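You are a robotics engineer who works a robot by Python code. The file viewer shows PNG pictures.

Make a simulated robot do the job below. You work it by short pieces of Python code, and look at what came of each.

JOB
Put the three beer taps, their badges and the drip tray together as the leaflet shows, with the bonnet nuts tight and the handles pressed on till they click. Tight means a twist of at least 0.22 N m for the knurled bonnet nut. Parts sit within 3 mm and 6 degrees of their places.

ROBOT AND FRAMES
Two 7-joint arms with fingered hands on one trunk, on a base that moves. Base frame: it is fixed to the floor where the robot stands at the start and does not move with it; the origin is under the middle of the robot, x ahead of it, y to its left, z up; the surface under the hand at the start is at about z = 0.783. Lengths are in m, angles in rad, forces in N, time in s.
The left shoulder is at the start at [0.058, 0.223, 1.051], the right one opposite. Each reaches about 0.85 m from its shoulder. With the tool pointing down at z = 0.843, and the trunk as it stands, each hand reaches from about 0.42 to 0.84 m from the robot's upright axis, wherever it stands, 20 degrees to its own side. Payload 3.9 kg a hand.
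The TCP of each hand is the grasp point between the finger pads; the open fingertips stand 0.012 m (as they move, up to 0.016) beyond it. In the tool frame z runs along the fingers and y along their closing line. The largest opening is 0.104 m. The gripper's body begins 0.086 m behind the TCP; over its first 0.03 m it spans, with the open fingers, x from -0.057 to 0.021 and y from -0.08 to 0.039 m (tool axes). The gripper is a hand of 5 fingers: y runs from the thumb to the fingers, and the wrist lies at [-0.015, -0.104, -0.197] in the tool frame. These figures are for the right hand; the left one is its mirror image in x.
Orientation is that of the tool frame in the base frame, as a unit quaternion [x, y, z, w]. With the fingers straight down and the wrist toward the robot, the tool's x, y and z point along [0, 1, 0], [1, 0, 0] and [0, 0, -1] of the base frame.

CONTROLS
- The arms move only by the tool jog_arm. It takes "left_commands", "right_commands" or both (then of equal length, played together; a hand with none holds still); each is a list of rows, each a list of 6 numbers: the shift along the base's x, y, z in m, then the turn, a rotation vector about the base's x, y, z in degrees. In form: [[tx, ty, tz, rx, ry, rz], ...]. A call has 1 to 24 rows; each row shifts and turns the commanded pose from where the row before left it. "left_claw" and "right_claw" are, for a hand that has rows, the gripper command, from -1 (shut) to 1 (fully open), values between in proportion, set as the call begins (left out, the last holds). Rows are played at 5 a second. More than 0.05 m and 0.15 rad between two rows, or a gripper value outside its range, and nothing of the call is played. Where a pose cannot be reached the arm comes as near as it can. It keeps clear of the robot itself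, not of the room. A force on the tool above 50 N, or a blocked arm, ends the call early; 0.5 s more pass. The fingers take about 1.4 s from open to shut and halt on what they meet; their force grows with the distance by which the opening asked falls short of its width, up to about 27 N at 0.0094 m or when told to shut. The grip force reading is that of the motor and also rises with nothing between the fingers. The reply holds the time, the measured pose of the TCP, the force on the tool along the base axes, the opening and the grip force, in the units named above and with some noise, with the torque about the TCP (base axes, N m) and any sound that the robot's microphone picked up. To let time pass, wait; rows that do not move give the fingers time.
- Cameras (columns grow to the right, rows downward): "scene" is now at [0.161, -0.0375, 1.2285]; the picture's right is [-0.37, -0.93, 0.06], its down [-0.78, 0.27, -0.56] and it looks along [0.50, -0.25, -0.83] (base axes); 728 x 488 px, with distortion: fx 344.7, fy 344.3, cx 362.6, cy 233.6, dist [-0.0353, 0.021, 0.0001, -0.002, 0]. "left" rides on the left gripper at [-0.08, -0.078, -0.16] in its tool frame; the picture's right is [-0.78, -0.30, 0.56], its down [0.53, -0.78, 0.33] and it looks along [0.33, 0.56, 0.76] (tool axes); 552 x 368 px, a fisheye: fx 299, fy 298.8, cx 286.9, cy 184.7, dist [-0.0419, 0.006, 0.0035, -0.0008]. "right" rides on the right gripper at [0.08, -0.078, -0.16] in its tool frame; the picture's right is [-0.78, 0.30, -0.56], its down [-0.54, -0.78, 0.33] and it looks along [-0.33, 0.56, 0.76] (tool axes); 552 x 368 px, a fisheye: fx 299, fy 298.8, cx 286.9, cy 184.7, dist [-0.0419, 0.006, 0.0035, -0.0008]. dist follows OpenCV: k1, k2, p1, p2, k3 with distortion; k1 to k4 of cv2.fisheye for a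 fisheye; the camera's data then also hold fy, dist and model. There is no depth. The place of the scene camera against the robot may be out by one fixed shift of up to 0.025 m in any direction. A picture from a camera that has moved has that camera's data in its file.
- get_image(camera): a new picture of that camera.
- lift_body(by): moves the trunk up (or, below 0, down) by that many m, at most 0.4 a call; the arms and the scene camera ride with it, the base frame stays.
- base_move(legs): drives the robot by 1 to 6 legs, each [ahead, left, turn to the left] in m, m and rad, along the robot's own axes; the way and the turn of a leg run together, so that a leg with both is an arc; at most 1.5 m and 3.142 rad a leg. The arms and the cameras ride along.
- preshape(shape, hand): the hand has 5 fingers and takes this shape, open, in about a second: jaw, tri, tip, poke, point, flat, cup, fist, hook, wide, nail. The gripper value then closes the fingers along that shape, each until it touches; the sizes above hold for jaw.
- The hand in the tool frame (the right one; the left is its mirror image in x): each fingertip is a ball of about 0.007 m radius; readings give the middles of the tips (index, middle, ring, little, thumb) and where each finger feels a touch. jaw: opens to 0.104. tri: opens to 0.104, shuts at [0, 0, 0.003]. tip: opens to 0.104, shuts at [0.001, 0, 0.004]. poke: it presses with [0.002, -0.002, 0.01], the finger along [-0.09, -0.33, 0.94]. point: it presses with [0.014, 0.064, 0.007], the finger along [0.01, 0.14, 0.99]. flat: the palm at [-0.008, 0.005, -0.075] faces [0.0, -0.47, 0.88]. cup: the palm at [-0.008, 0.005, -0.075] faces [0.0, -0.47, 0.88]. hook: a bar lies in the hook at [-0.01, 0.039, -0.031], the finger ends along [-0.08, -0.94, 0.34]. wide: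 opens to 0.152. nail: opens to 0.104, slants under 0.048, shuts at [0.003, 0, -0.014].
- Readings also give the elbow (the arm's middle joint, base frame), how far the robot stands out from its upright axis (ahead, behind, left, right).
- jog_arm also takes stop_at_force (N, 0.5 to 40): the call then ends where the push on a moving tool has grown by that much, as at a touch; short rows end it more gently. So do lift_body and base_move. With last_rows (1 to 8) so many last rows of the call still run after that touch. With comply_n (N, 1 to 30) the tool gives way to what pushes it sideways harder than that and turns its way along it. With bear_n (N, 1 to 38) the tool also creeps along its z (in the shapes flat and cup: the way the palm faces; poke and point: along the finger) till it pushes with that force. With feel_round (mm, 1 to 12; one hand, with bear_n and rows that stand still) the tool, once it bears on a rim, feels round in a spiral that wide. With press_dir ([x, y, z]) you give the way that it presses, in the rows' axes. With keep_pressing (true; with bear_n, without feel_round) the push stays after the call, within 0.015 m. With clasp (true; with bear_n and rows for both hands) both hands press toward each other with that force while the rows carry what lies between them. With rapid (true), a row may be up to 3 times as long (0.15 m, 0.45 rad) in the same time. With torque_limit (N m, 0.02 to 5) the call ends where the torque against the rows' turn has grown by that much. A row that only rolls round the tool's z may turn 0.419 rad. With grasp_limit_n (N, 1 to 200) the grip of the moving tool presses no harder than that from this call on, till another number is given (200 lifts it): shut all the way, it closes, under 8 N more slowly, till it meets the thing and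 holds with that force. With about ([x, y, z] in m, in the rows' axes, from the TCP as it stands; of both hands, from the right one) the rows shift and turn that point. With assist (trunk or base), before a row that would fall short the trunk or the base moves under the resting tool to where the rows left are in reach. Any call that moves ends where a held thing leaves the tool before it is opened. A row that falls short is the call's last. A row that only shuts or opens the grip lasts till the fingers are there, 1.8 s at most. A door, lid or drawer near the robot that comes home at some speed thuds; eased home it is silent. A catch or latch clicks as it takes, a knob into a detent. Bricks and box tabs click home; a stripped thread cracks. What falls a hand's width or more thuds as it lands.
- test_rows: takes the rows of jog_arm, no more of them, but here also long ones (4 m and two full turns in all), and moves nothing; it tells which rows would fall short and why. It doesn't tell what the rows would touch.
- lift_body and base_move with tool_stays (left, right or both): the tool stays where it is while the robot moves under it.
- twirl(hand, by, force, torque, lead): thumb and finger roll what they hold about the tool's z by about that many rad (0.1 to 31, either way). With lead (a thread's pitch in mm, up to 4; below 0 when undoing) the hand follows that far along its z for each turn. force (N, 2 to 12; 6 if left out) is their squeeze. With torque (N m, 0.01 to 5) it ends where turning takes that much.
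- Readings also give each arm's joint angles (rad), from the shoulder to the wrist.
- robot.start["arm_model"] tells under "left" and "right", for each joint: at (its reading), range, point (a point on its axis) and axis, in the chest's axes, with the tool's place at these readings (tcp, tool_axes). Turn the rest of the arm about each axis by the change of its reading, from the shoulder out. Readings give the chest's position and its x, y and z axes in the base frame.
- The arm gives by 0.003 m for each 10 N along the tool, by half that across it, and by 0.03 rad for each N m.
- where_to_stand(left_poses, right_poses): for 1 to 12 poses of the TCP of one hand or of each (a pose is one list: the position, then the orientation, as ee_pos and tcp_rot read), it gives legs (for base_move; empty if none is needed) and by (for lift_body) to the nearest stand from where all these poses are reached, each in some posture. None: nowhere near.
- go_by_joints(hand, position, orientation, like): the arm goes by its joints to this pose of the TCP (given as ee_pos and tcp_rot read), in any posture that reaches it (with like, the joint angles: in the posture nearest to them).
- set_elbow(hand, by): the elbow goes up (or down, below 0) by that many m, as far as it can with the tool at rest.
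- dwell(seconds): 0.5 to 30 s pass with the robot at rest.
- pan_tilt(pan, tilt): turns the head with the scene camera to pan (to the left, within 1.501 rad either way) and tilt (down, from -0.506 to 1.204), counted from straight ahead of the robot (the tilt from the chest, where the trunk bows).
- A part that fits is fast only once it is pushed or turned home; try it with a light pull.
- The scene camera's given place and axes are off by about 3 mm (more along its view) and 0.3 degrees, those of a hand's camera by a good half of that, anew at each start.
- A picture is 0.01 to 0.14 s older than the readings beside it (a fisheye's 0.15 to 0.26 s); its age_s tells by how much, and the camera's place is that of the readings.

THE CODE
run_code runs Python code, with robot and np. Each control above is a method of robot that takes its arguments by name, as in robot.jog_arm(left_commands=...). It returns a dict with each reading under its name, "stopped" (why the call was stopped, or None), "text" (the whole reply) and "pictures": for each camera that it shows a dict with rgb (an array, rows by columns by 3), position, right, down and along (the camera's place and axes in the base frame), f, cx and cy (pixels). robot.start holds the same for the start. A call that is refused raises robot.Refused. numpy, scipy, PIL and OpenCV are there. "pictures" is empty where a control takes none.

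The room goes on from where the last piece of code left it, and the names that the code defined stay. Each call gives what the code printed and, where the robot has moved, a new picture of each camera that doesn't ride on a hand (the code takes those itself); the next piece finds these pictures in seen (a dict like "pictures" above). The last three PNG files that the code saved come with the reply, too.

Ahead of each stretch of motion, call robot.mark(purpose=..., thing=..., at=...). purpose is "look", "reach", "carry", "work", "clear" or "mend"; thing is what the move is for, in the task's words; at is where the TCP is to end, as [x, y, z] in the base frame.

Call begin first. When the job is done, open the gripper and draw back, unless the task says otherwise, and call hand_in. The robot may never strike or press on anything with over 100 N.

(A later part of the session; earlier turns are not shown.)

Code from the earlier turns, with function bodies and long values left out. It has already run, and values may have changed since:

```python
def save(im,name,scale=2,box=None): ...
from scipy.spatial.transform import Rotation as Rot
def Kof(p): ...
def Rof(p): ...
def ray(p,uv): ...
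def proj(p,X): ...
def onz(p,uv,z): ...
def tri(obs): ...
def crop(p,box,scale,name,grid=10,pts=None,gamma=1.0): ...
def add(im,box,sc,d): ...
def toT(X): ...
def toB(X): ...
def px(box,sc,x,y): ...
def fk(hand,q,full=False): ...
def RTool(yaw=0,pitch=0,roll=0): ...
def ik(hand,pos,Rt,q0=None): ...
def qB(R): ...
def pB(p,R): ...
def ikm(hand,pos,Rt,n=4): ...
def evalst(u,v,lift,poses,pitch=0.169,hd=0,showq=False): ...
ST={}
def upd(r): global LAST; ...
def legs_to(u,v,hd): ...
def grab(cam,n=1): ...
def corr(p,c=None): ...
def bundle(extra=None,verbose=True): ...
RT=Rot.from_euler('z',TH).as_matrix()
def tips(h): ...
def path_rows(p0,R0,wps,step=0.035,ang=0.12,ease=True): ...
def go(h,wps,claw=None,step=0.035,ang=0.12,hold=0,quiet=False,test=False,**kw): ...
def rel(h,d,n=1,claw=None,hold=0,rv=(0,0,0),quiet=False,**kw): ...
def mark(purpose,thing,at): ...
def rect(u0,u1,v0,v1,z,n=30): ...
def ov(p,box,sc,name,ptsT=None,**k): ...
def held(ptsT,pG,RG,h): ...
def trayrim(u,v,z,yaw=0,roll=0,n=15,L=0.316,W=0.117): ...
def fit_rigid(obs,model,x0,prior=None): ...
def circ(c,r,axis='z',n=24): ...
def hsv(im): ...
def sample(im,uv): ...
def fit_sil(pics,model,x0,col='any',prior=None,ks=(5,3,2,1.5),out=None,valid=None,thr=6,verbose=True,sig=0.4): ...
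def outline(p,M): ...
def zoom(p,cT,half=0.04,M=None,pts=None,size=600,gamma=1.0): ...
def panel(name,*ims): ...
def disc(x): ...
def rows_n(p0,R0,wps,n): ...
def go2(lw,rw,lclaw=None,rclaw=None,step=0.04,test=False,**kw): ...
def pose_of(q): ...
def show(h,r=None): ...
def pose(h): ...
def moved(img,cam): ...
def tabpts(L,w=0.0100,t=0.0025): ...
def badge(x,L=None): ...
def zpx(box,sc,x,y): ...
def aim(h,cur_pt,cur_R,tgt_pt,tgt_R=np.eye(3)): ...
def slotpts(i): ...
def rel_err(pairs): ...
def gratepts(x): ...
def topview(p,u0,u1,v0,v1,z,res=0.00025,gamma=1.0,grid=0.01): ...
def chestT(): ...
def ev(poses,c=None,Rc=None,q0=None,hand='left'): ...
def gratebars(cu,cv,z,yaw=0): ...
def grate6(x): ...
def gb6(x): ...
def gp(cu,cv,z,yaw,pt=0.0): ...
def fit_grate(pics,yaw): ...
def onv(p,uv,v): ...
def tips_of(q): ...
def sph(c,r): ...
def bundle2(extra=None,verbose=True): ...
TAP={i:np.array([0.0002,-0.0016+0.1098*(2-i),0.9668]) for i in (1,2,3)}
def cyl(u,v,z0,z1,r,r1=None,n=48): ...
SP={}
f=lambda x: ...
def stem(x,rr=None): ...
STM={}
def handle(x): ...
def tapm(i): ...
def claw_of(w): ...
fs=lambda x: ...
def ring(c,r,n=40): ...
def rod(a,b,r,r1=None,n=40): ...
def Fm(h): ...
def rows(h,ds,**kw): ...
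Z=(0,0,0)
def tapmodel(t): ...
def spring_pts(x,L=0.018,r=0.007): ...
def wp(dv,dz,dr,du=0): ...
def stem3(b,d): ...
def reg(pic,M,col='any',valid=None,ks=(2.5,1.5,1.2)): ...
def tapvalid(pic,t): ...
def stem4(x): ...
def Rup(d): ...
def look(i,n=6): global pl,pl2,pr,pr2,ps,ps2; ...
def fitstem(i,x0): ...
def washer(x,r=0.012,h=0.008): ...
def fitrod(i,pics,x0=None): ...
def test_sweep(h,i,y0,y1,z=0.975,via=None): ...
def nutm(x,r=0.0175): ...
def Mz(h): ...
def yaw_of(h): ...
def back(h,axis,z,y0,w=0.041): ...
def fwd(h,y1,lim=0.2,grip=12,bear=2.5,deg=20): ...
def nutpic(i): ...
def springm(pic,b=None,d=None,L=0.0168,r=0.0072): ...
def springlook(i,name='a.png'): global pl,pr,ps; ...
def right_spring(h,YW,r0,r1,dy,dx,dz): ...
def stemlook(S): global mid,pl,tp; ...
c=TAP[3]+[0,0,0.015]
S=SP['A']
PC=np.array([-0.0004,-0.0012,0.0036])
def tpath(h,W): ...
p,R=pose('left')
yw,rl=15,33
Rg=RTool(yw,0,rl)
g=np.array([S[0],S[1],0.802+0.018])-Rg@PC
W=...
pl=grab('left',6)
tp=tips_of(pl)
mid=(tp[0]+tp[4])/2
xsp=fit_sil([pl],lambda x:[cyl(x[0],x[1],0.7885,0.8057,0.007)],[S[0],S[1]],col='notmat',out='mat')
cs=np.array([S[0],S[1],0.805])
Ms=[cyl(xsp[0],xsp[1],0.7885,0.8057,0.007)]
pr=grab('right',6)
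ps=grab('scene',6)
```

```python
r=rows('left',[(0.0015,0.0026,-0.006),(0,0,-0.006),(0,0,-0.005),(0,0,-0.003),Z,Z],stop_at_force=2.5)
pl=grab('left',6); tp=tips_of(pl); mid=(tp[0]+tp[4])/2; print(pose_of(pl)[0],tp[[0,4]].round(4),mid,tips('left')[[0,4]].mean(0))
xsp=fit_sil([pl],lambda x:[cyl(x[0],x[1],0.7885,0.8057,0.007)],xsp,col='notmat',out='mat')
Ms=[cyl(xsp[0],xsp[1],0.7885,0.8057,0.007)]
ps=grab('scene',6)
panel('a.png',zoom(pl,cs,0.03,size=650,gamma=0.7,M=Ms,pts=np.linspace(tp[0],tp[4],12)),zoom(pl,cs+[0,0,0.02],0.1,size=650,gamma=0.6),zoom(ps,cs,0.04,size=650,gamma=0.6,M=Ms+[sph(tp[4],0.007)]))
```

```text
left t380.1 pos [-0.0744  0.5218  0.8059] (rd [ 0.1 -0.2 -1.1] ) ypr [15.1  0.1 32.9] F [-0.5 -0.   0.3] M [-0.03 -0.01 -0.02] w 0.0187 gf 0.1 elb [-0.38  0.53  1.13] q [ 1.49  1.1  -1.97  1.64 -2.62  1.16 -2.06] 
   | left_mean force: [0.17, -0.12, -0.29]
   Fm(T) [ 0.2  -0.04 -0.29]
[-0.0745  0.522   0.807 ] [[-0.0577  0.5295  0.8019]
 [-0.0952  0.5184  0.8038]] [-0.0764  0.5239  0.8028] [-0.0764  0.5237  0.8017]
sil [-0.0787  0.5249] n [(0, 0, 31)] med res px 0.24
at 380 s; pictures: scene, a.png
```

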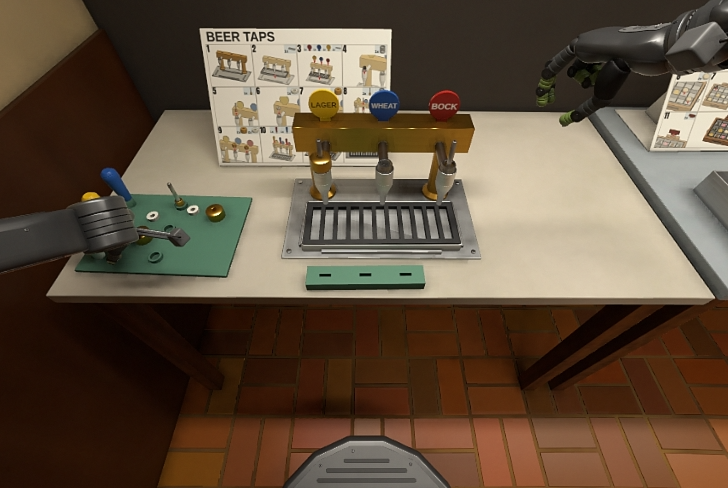

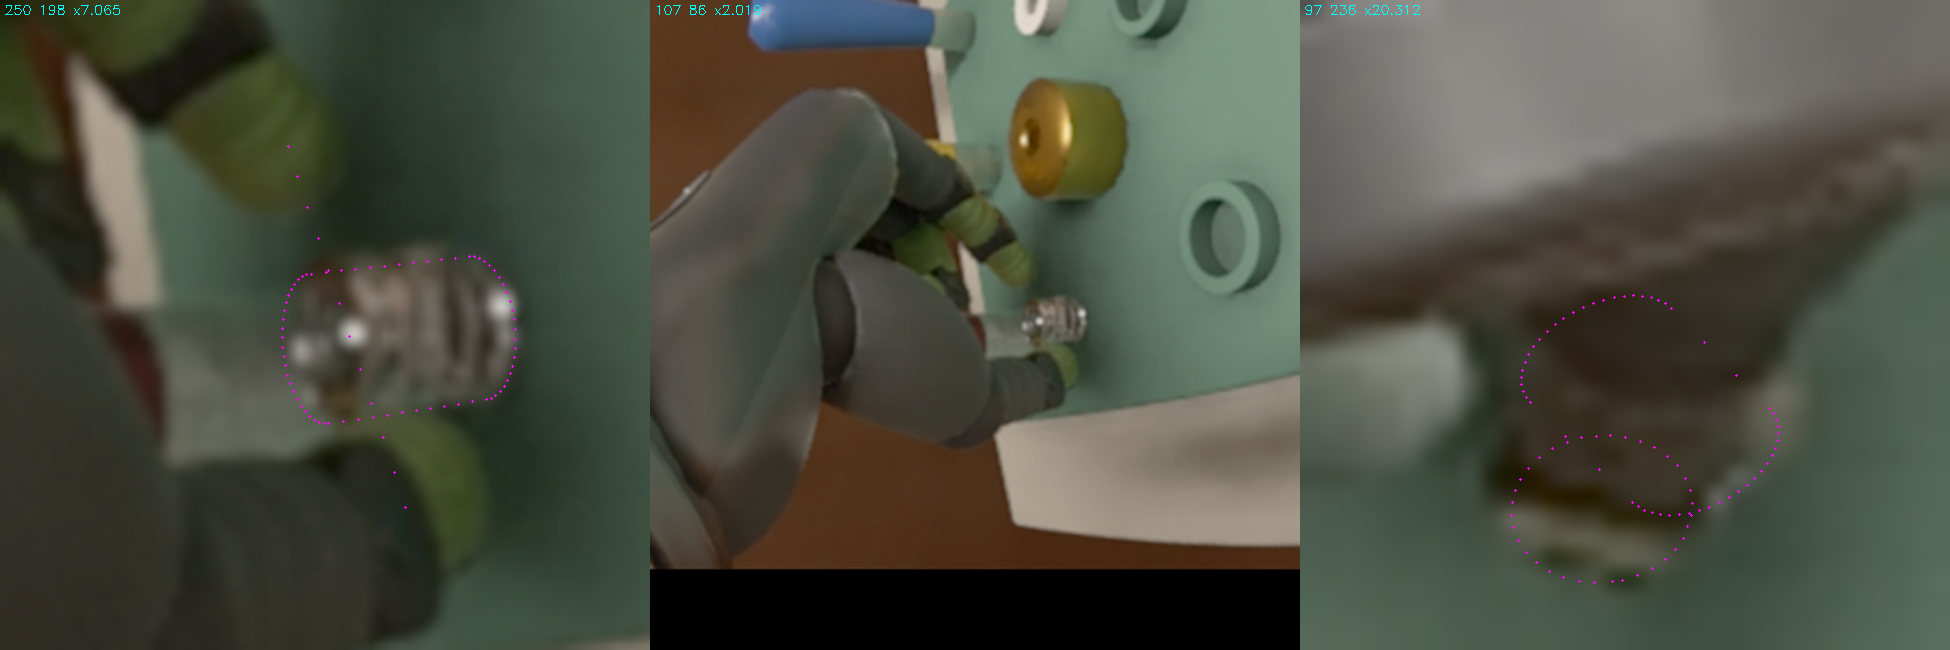

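```python
r=rows('left',[(-0.0005,0,-0.0006),Z])
r=rows('left',[Z],claw=-1,grasp_limit_n=6)
r=rows('left',[Z,Z]); print(ST['left_fingertips'])
plA=grab('left',6); tp=tips_of(plA); mid=(tp[0]+tp[4])/2; pcA,RcA=pose_of(plA); print(pcA,tp[[0,4]].round(4),mid)
SB=RcA.T@(np.r_[mid[:2],0.7885]-pcA); SD=RcA.T@np.array([0,0,1.]); print(SB,SD)
A=zoom(plA,mid,0.025,size=650,gamma=0.6,M=springm(plA))
ok=ST['left_gripper_force']>4.5
if ok:
    mark('carry','spring',TAP[2]+[0,0,0.012])
    r=rows('left',[(0,-0.001,0.008),(0,-0.005,0.014),Z,Z]); print(ST['left_fingertips'])
pl=grab('left',6); tp=tips_of(pl); mid=(tp[0]+tp[4])/2
panel('a.png',A,zoom(pl,mid,0.025,size=650,gamma=0.6,M=springm(pl)),zoom(grab('scene',4),mid,0.03,size=650,gamma=0.6,M=springm(pl)))
```

```text
left t380.5 pos [-0.0746  0.5218  0.8059] (rd [ 0.1 -0.2 -1.2] ) ypr [15.1  0.1 32.9] F [ 0.3 -1.3 -0.3] M [ 0.    0.   -0.01] w 0.0187 gf 0.0 elb [-0.38  0.53  1.13] q [ 1.49  1.1  -1.97  1.64 -2.62  1.16 -2.06] 
   Fm(T) [ 0.32 -1.28 -0.3 ]
left t381.5 pos [-0.0748  0.522   0.8056] (rd [ 0.1 -0.2 -1.2] ) ypr [15.1  0.1 32.9] F [-0.5 -0.5 -0.7] M [-0.    0.03 -0.03] w 0.0073 gf 5.6 elb [-0.38  0.53  1.13] q [ 1.49  1.1  -1.97  1.64 -2.62  1.16 -2.06] 
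   | left_mean force: [0.35, -0.11, 0.14]
   | left_touch: [[-0.001, 0.0062, 0.0039], -, -, -, [0.0001, -0.0082, 0.0035]]
   Fm(T) [0.37 0.04 0.14]
left t382.4 pos [-0.0747  0.5219  0.8056] (rd [ 0.1 -0.2 -1.1] ) ypr [15.1  0.1 32.9] F [-0.5 -0.   0.3] M [ 0.02 -0.01 -0.02] w 0.0075 gf 5.7 elb [-0.38  0.53  1.13] q [ 1.49  1.1  -1.97  1.64 -2.62  1.16 -2.06] 
   | left_mean force: [-0.08, 0.01, -0.29]
   | left_touch: [[-0.001, 0.0062, 0.0042], -, -, -, [0.0006, -0.0075, 0.0036]]
   Fm(T) [-0.08 -0.02 -0.29]
[[-0.0016, 0.0115, 0.0053], [0.008, -0.0029, -0.0582], [0.0258, -0.0064, -0.0633], [0.0363, -0.0064, -0.0706], [0.0, -0.0145, 0.003]]
[-0.0748  0.5221  0.8067] [[-0.0641  0.5266  0.8014]
 [-0.0892  0.52    0.8042]] [-0.0767  0.5233  0.8028]
[-0.0086 -0.0015  0.0161] [ 0.5438  0.0018 -0.8392]
left t383.3 pos [-0.0752  0.5146  0.8293] (rd [-0.3 -0.2 -1.1] ) ypr [14.9  0.1 33.1] F [ 0.5 -0.4  0.7] M [0.   0.   0.03] w 0.0075 gf 6.4 elb [-0.39  0.53  1.14] q [ 1.53  1.12 -1.96  1.68 -2.58  1.21 -2.09] 
   | left_mean force: [0.24, 0.06, -0.07]
   | left_touch: [[-0.0008, 0.0055, 0.0036], -, -, -, [-0.0001, -0.0085, 0.0032]]
   Fm(T) [ 0.2   0.15 -0.07]
[[-0.0016, 0.0115, 0.0053], [0.008, -0.0029, -0.0582], [0.0251, -0.0046, -0.066], [0.0368, -0.005, -0.0708], [0.0, -0.0145, 0.003]]
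at 383 s; pictures: scene, a.png
```

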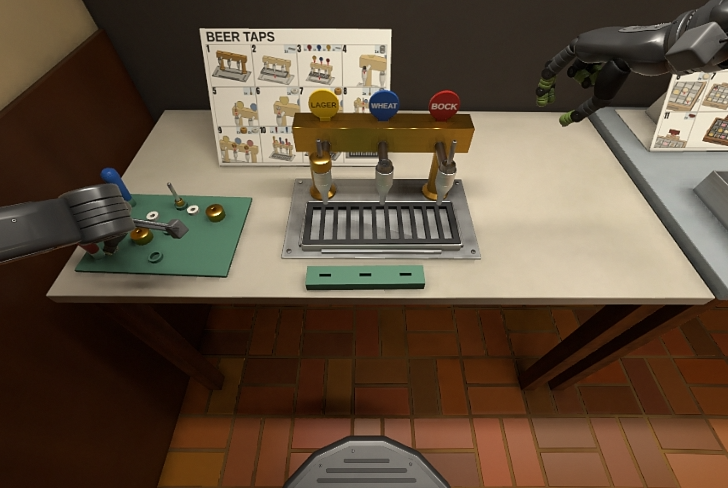

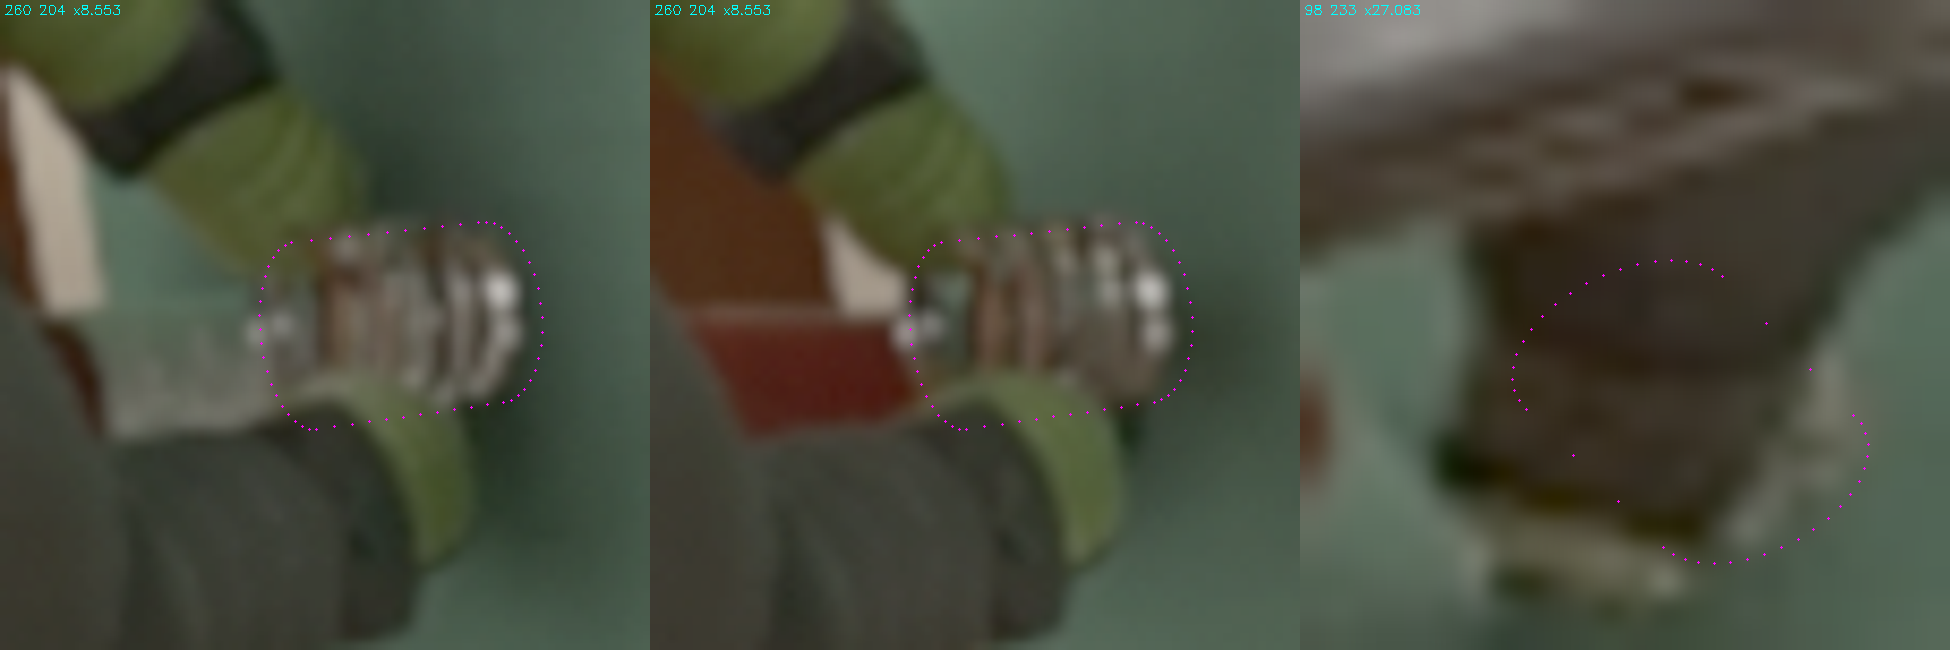

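```python
SB=SB+SD*0.0012; PS=SB+SD*0.013
p,R=pose('left'); YW=-25; R1=RTool(YW,0,33-22); ex=np.array([-np.sin(np.radians(YW)),np.cos(np.radians(YW)),0])
g=TAP[2]+ex*0.0022+[0,0,0.020]-R1@PS
W=[(p+[0,-0.035,0.05],R),(np.array([-0.07,0.38,0.96]),RTool(3,0,27)),(np.array([-0.055,0.2,1.04]),RTool(-12,0,19)),(np.array([-0.04,0.09,1.045]),RTool(-20,0,14)),(g+[-0.004,0.012,0.02],R1),(g,R1)]
r=go('left',W,step=0.036,hold=2); print(ST['left_fingertips'])
springlook(2)
```

```text
left t388.4 pos [0.0025 0.0028 0.987 ] (rd [-0.8 -0.1 -0.3] ) ypr [-24.9  -0.1  10.7] F [0.3 0.  0. ] M [ 0.02 -0.02  0.02] w 0.0075 gf 6.0 elb [-0.22  0.31  1.19] q [ 1.73  0.25 -1.65  1.48 -2.06  1.21 -2.29] 
   | left_mean force: [-0.01, -0.15, -0.16]
   | left_touch: [[-0.0015, 0.0074, 0.0037], -, -, -, [-0.001, -0.0084, 0.0025]]
[[-0.0016, 0.0115, 0.0053], [0.008, -0.0029, -0.0582], [0.0251, -0.0046, -0.066], [0.0368, -0.005, -0.0708], [0.0, -0.0145, 0.003]]
pinch - tap (camera) [0.0017 0.0051 0.0162]  (reading) [0.0009 0.005  0.0159]
at 388 s; pictures: scene, a.png
```

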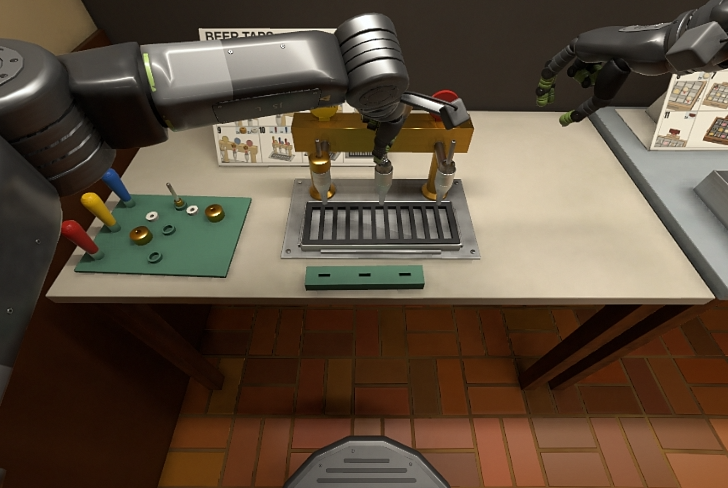

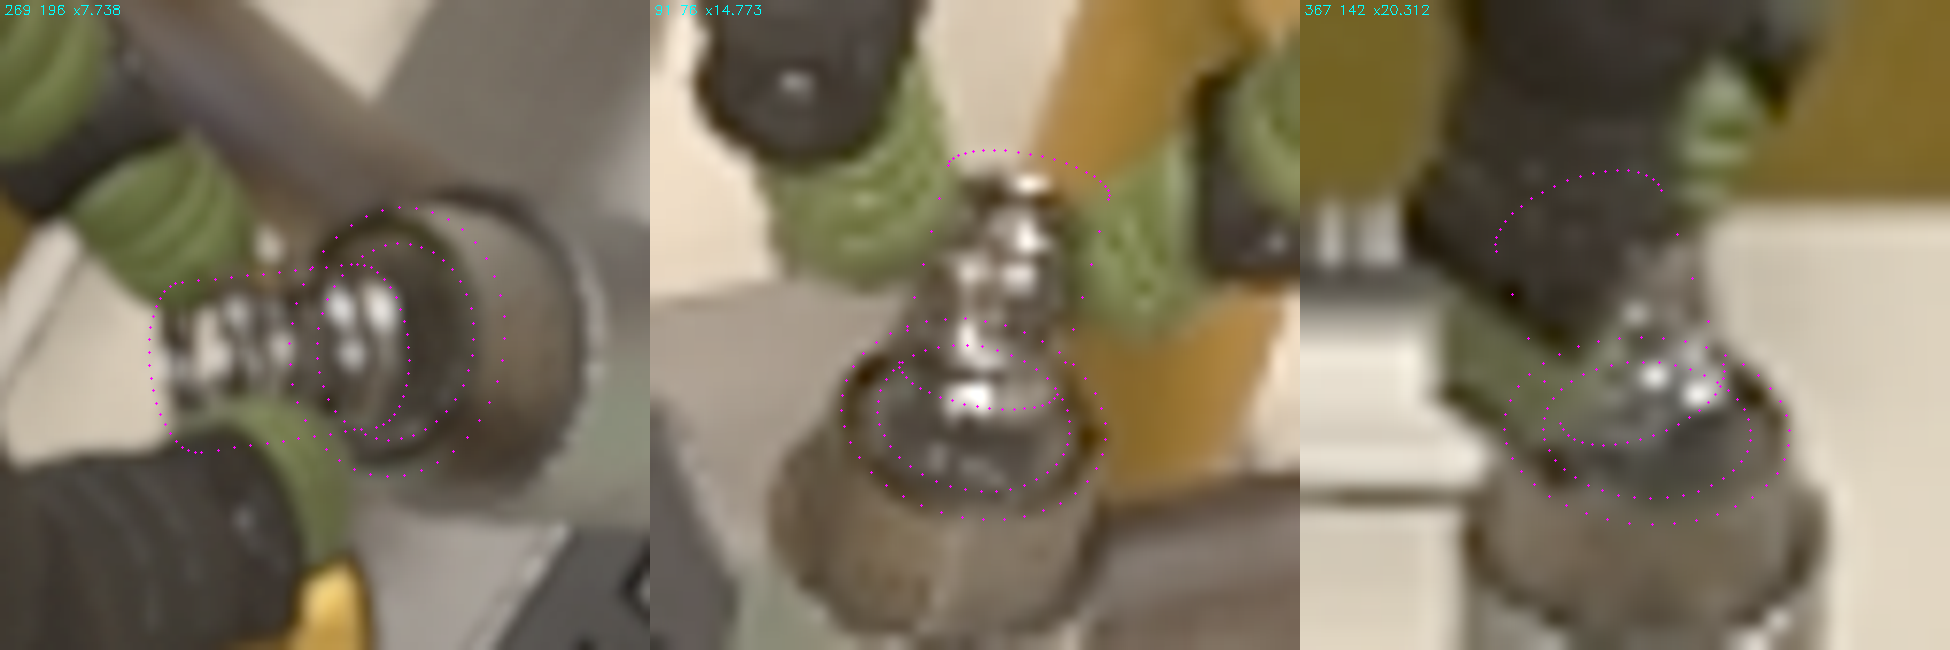

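```python
r=rows('left',[(-0.0002,-0.0024,0),(0,0,-0.0015),(0,0,-0.0015),(0,0,-0.0015),Z,Z],stop_at_force=2)
springlook(2)
```

```text
left t389.8 pos [ 0.0007 -0.0014  0.9845] (rd [-1.   0.5 -1.1] ) ypr [-25.   -0.2  10.6] F [-0.6  0.5  0.1] M [ 0.02 -0.03 -0.02] w 0.0093 gf 6.2 elb [-0.22  0.3   1.19] q [ 1.73  0.24 -1.65  1.48 -2.06  1.21 -2.28] 
   | left_mean force: [-0.26, 0.2, -0.11]
   | left_touch: [[-0.0013, 0.0056, 0.0045], -, -, -, [0.0008, -0.0085, 0.0026]]
   Fm(T) [-0.32  0.08 -0.11]
pinch - tap (camera) [0.0001 0.0002 0.0146]  (reading) [-0.0009  0.0008  0.0134]
at 390 s; pictures: scene, a.png
```

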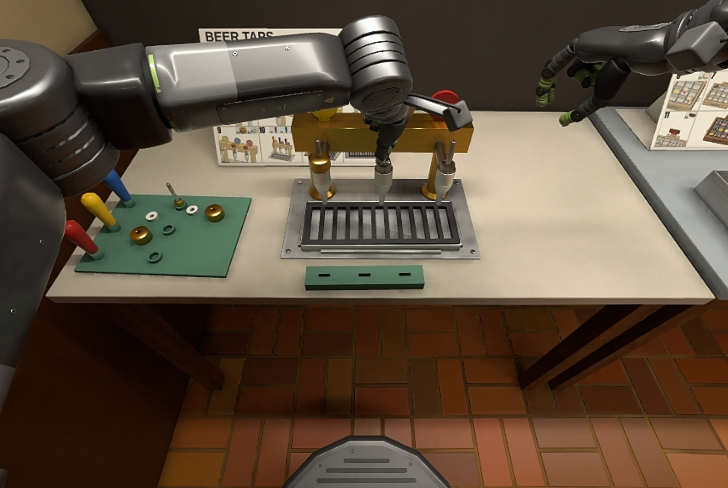

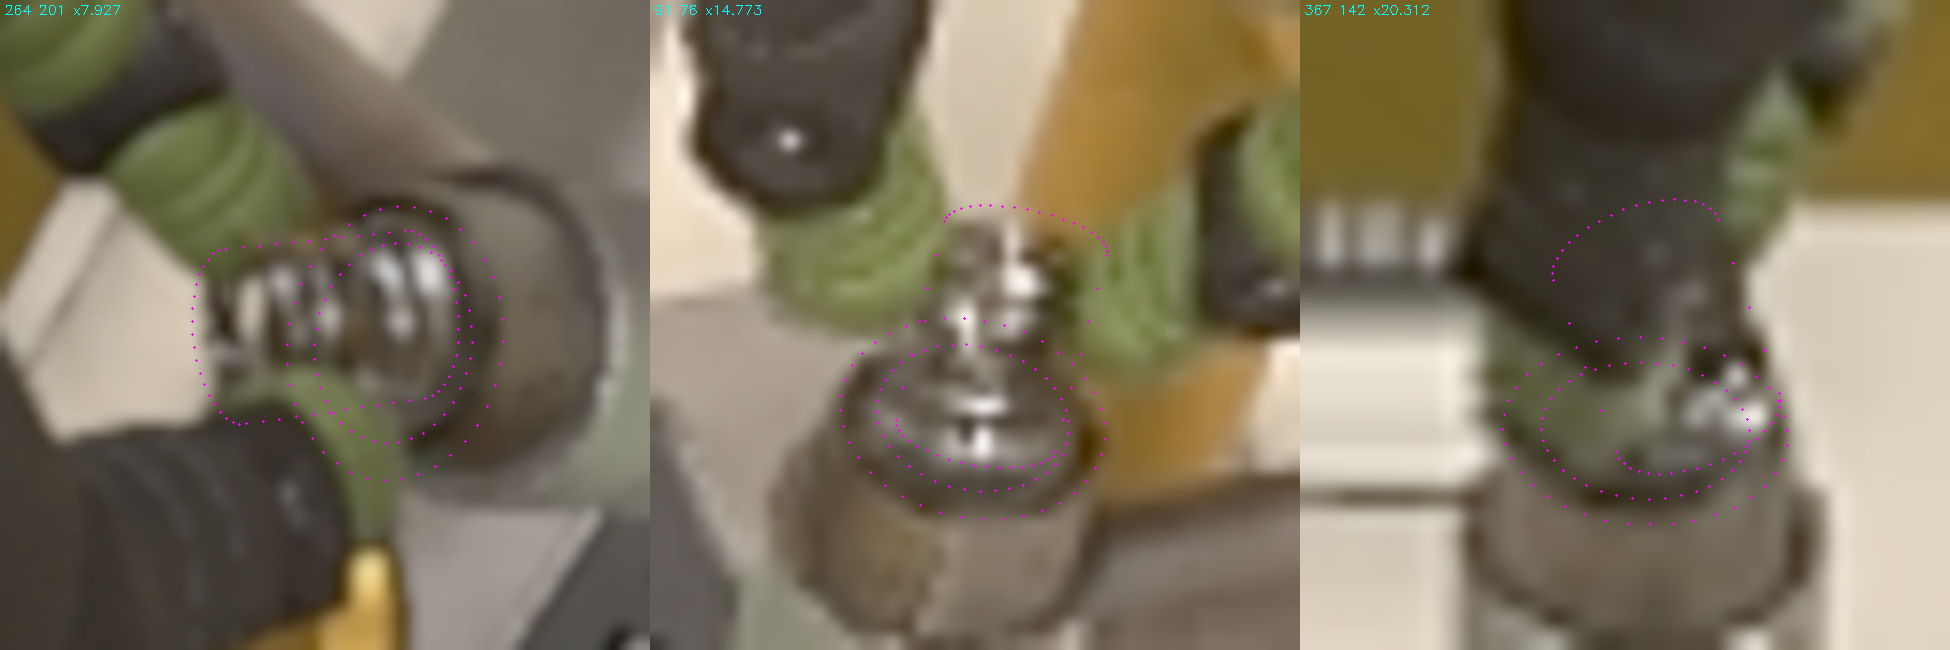

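```python
p,R=pose('left'); P0=p+R@PS; ey=np.array([ex[1],-ex[0],0]); W=[]
for dx,dz,dr in [(0.0013,-0.0015,0),(0.0016,-0.0033,2),(0.0012,-0.004,8),(0.0005,-0.0048,15),(-0.0002,-0.0055,22),(-0.0002,-0.0063,22)]:
    Rn=Rot.from_rotvec(np.radians(dr)*ey).as_matrix()@R; W.append((P0+ex*dx+ey*0.0004+[0,0,dz]-Rn@PS,Rn))
ST.pop('left_mean force',None)
r=go('left',W,ang=0.075,step=0.002,hold=3,stop_at_force=2.5); print(Fm('left'))
springlook(2)
```

```text
left t392.2 pos [ 0.0019 -0.0047  0.9779] (rd [-0.2  0.2 -0.9] ) ypr [-24.9  -0.1  33.2] F [-0.4 -0.5 -0.6] M [-0.01 -0.03 -0.02] w 0.0101 gf 6.2 elb [-0.22  0.24  1.21] q [ 1.79  0.05 -1.82  1.44 -2.22  1.4  -2.26] 
   | left_mean force: [0.15, 0.09, -0.33]
   | left_touch: [[-0.0018, 0.006, 0.0041], -, -, -, [-0.0009, -0.0079, 0.0032]]
[ 0.103   0.1414 -0.33  ]
pinch - tap (camera) [ 0.0012 -0.0012  0.008 ]  (reading) [ 0.001  -0.001   0.0071]
at 392 s; pictures: scene, a.png
```

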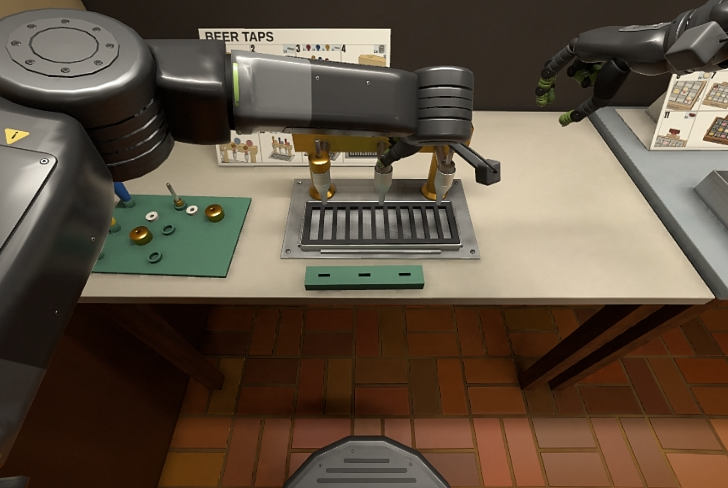

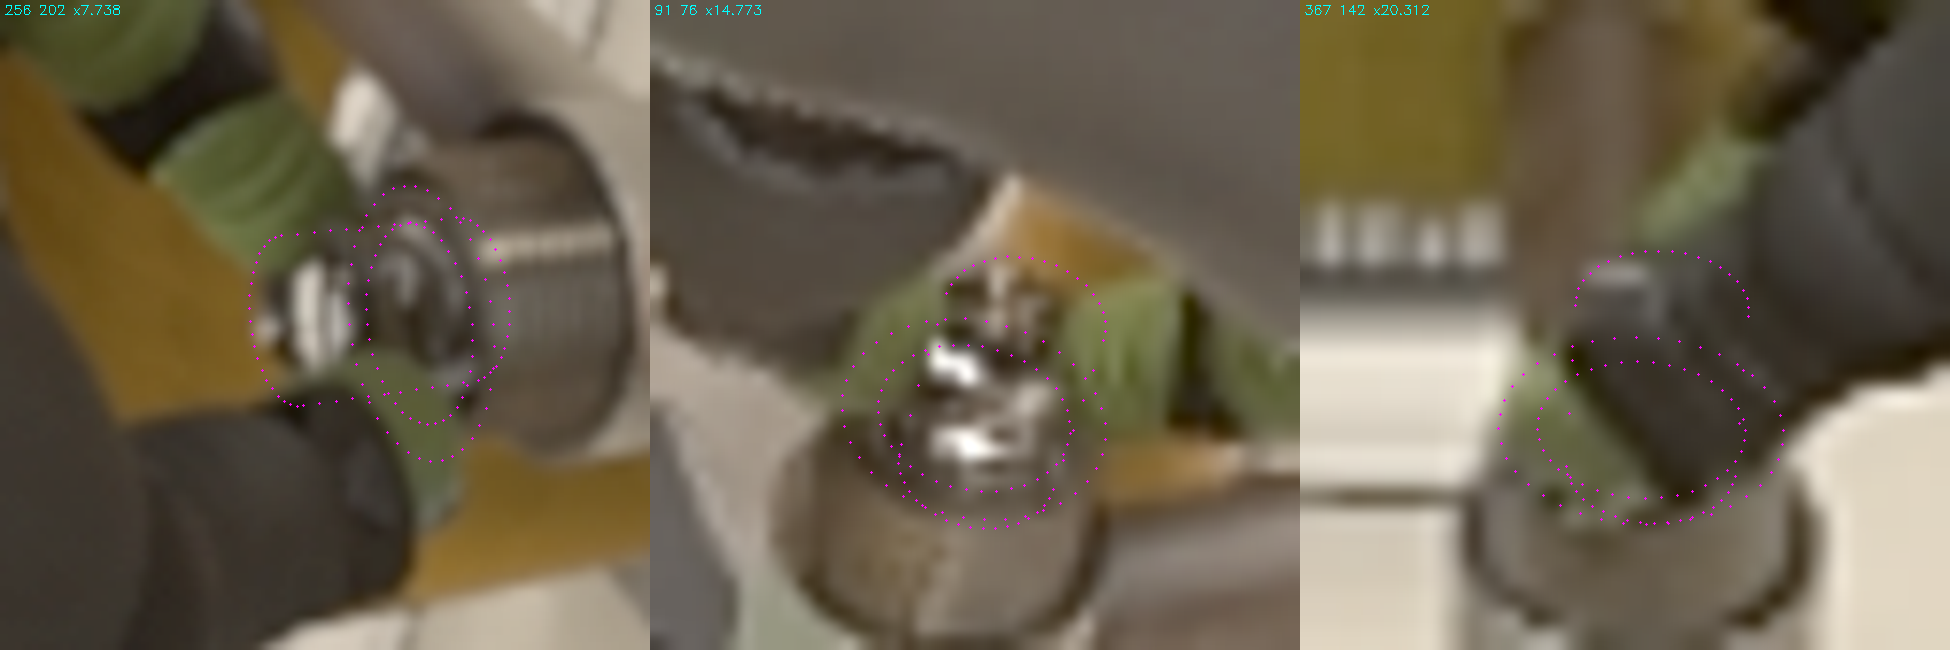

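```python
mark('clear','spring',pose('left')[0]+[0,0,0.02])
r=rows('left',[Z,Z],claw=claw_of(0.022))
pl=grab('left',4); pr=grab('right',4); c=TAP[2]+[0,0,0.005]
panel('a.png',*[zoom(q,c,0.028,size=650,gamma=0.65) for q in (pl,pr)])
```

```text
left t394.2 pos [ 0.0019 -0.0045  0.9777] (rd [-0.2  0.2 -0.9] ) ypr [-24.9  -0.1  33.1] F [-0.1 -0.2 -0.3] M [-0.02  0.03  0.01] w 0.0197 gf 0.0 elb [-0.22  0.24  1.21] q [ 1.79  0.05 -1.82  1.44 -2.22  1.4  -2.26] 
   | left_mean force: [0.02, 0.04, 0.01]
   Fm(T) [0.   0.04 0.01]
at 394 s; pictures: scene, a.png
```

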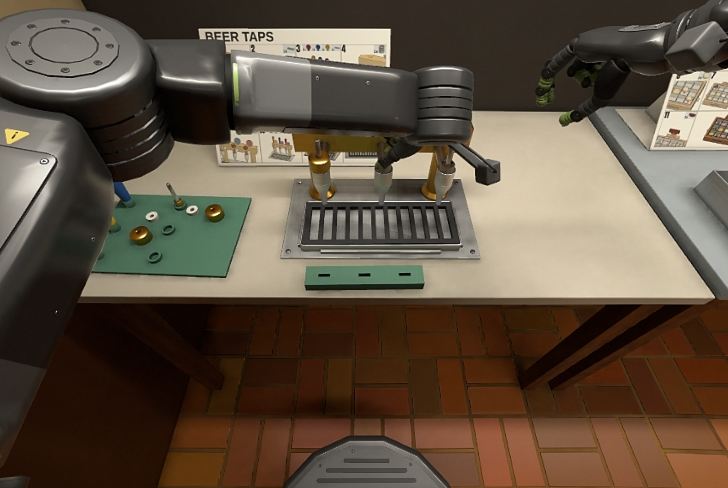

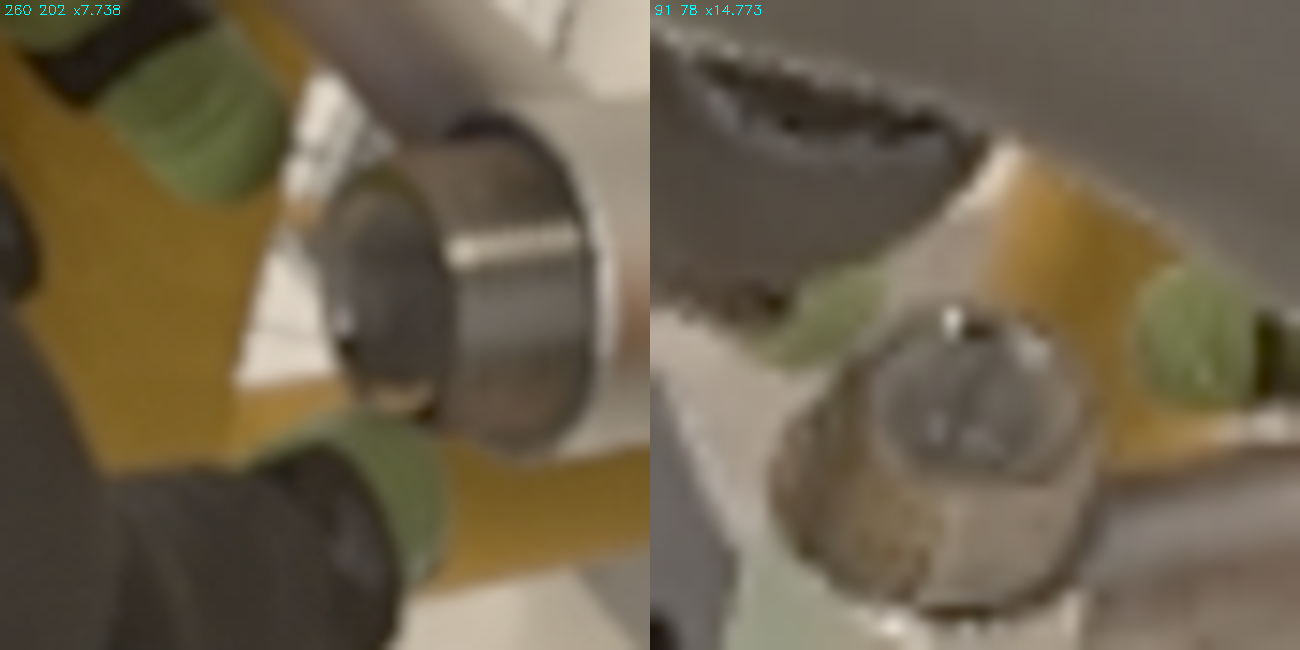

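```python
p,R=pose('left')
S=STM[1]; Rg=RTool(0,0,0); PC=np.array([-0.0004,-0.0015,0.004])
g=np.array([S[0],S[1]-0.002,0.8355])-Rg@PC
W=[(p+[-0.002,0.002,0.025],R),(np.array([-0.01,0.04,1.04]),RTool(-20,0,25)),(np.array([-0.005,0.14,1.05]),RTool(-14,0,16)),(np.array([0.045,0.36,0.96]),RTool(-3,0,3)),(g+[0,-0.004,0.055],Rg),(g+[0,0,0.03],Rg),(g,Rg)]
go('left',W,test=True)
mark('reach','stem',g)
r=go('left',W,step=0.042,hold=2)
xq=stemlook(S)
```

```text
18 every row is in reach
left fingertips at the last pose, as now bent (base frame): [[0.661, 0.062, 0.835], [0.644, 0.079, 0.887], [0.648, 0.095, 0.895], [0.651, 0.105, 0.901], [0.627, 0.076, 0.836]]
left t398.4 pos [0.0619 0.4406 0.8413] (rd [ 0.1  0.  -0.5] ) ypr [ 0.1 -0.1 -0.4] F [ 0.4 -0.1  0.4] M [0.   0.04 0.04] w 0.0197 gf 0.2 elb [-0.34  0.49  1.11] q [ 1.4   0.92 -1.61  1.1  -1.77  0.7  -2.85] 
   | left_mean force: [-0.03, 0.16, -0.02]
[0.0618 0.4405 0.8417] [[0.0797 0.4408 0.8375]
 [0.0427 0.4405 0.8387]] [0.0612 0.4407 0.8381]
sil [0.0609 0.438 ] n [(0, 0, 36), (0, 1, 48)] med res px 0.35
stem - mid [-0.0003 -0.0026]
at 398 s; pictures: scene, a.png
```

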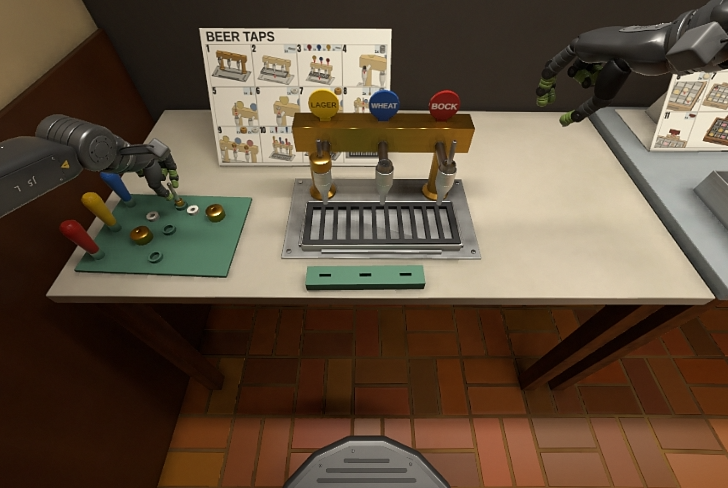

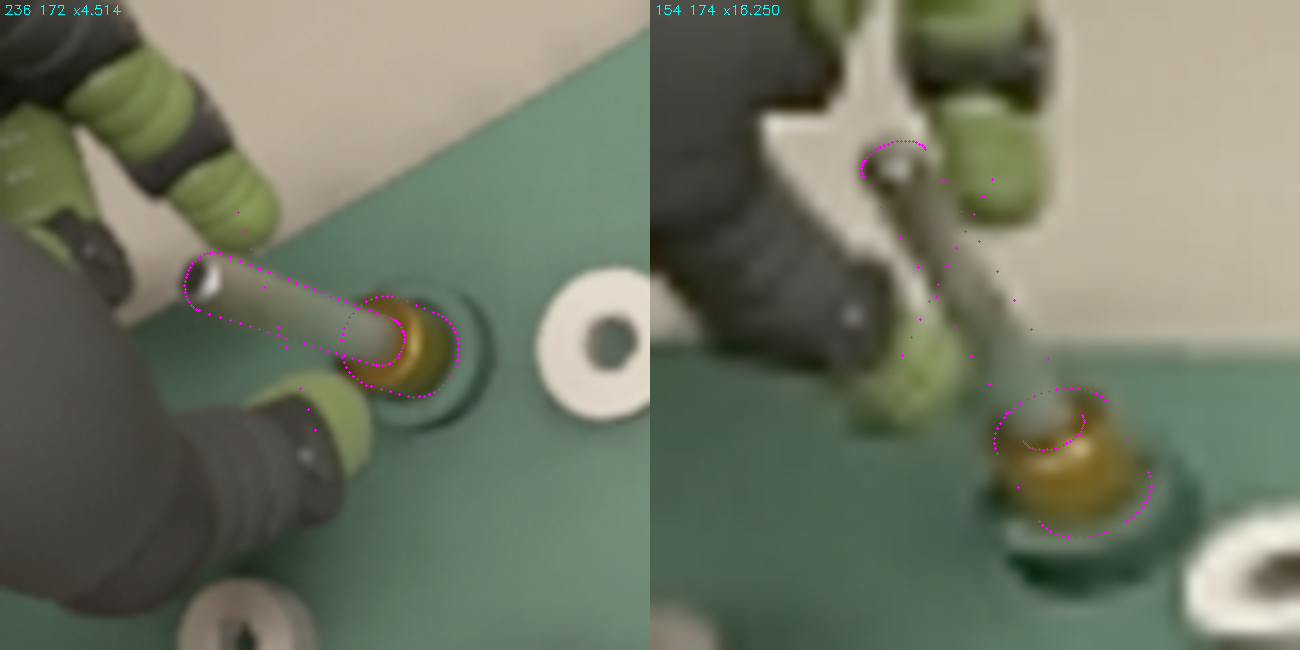

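```python
r=rows('left',[(0.0003,-0.0012,-0.0012),Z])
r=rows('left',[Z],claw=-1,grasp_limit_n=5)
r=rows('left',[Z,Z]); print(ST['left_fingertips'])
xq=stemlook(S); pc,Rc=pose_of(pl); BT=Rc.T@(np.r_[xq,0.7885]-pc); print(BT)
```

```text
left t399.0 pos [0.0629 0.4388 0.8394] (rd [-0.1 -0.2 -0.6] ) ypr [ 0.  -0.1 -0.4] F [ 0.  -0.3 -0.9] M [0.01 0.01 0.  ] w 0.0197 gf 0.0 elb [-0.33  0.49  1.12] q [ 1.4   0.91 -1.61  1.1  -1.77  0.7  -2.85] 
   Fm(T) [ 0.02 -0.32 -0.9 ]
left t400.3 pos [0.0628 0.4389 0.8394] (rd [-0.1 -0.2 -0.7] ) ypr [ 0.  -0.1 -0.4] F [-0.1  0.1  0.4] M [ 0.01 -0.03  0.02] w 0.0011 gf 5.4 elb [-0.33  0.49  1.12] q [ 1.4   0.91 -1.61  1.1  -1.77  0.69 -2.85] 
   | left_mean force: [0.05, -0.02, 0.02]
   | left_touch: [[-0.0006, 0.0028, 0.0053], -, -, -, [-0.0005, -0.0048, 0.0027]]
   Fm(T) [0.05 0.   0.02]
left t400.9 pos [0.0627 0.4388 0.8395] (rd [-0.1 -0.2 -0.7] ) ypr [ 0.  -0.1 -0.4] F [-0.1 -1.1  0.3] M [0.01 0.   0.01] w 0.0003 gf 4.9 elb [-0.33  0.49  1.12] q [ 1.4   0.91 -1.61  1.1  -1.77  0.69 -2.85] 
   | left_mean force: [-0.03, -0.16, 0.14]
   | left_touch: [[-0.0005, 0.002, 0.0035], -, -, -, [0.0015, -0.0054, 0.0027]]
   Fm(T) [ 0.03 -0.16  0.14]
[[-0.0005, 0.0076, 0.0053], [0.009, -0.0033, -0.0555], [0.0253, -0.0057, -0.0628], [0.0368, -0.0058, -0.0684], [-0.0003, -0.0111, 0.0027]]
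[0.0628 0.439  0.8401] [[0.0704 0.4384 0.8348]
 [0.0517 0.4386 0.8374]] [0.061  0.4385 0.8361]
sil [0.0604 0.4395] n [(0, 0, 32), (0, 1, 35)] med res px 0.33
stem - mid [-0.0006  0.0009]
[ 0.0009 -0.0023  0.0516]
at 401 s; pictures: scene, a.png
```

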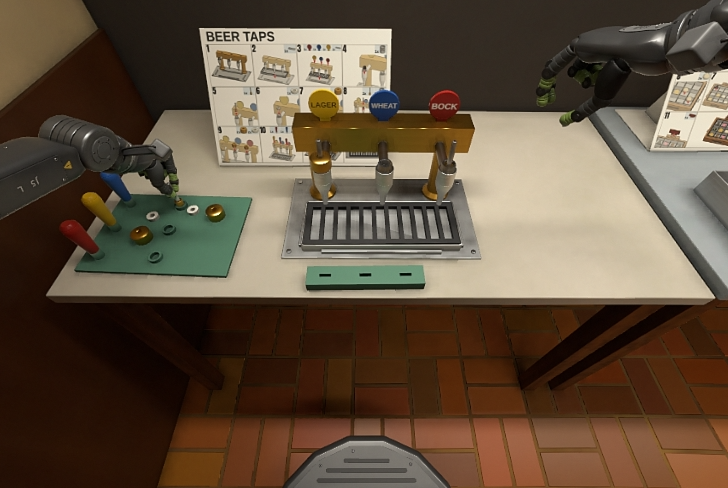

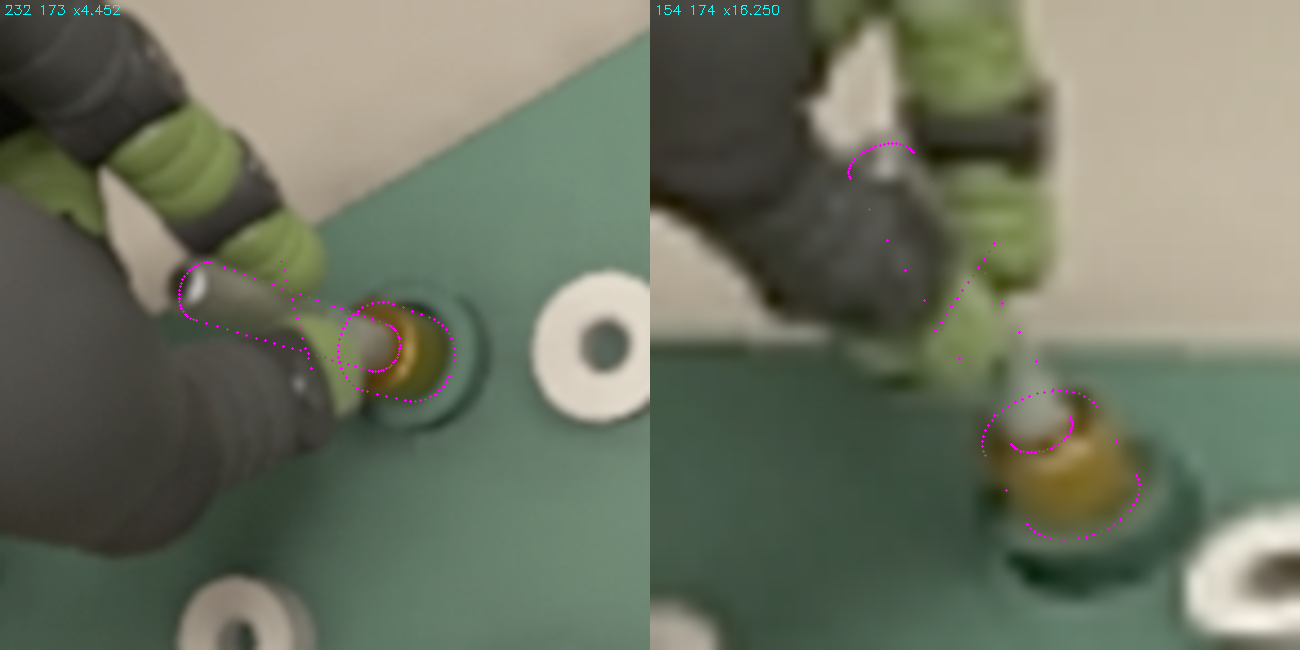

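```python
p,R=pose('left'); R1=RTool(-15,0,0)
g=TAP[2]+[0,0,0.010]-R1@BT
W=[(p+[0,0,0.012],R),(p+[0,0,0.035],R),(p+[-0.006,-0.015,0.085],R),(np.array([-0.015,0.27,1.02]),RTool(-6,0,0)),(np.array([-0.042,0.14,1.06]),RTool(-11,0,0)),(np.array([-0.035,0.065,1.06]),RTool(-14,0,0)),(g+[-0.004,0.01,0.012],R1),(g,R1)]
mark('carry','stem',g-[0,0,0.035])
r=go('left',W,step=0.036,hold=3); print(ST['left_fingertips'])
look(2); pc,Rc=pose_of(pl); b=pc+Rc@BT; print(b-TAP[2])
xs=fitstem(2,np.r_[b,0,0,0.0074])
```

```text
left t406.0 pos [ 0.0027 -0.0022  1.0285] (rd [-0.8  0.2 -1.1] ) ypr [-14.9   0.2   0.1] F [ 0.1  1.1 -1.4] M [-0.    0.01  0.  ] w 0.0014 gf 4.5 elb [-0.23  0.31  1.21] q [ 1.78  0.27 -1.59  1.46 -1.96  1.23 -2.13] 
   | left_mean force: [0.05, -0.04, -0.41]
   | left_touch: [[-0.0001, 0.0024, 0.0047], -, -, -, [0.0004, -0.0045, 0.0034]]
[[-0.0012, 0.0066, 0.0037], [0.0094, -0.0032, -0.0569], [0.0246, -0.0059, -0.0642], [0.0368, -0.0058, -0.0684], [0.0, -0.0107, 0.0031]]
sil [-0.0005  0.0023] n [(0, 0, 23), (0, 1, 23)] med res px 0.42
sil [0.0005 0.0002] n [(0, 0, 16), (0, 1, 23)] med res px 0.22
sil [ 0.0002 -0.0029] n [(0, 0, 19), (0, 1, 37)] med res px 0.30
[0.0015 0.0007 0.0112]
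sil [-0.001  -0.0012  0.9788  0.0264 -0.019   0.008 ] n [(0, 0, 42), (0, 1, 59), (1, 0, 22), (1, 1, 60), (2, 0, 9), (2, 1, 24)] med res px 0.33
bottom-tap [-0.0012  0.0004  0.012 ] tilt [ 1.5 -1.1] 0.007977532010265471
at 406 s; pictures: scene, a.png
```

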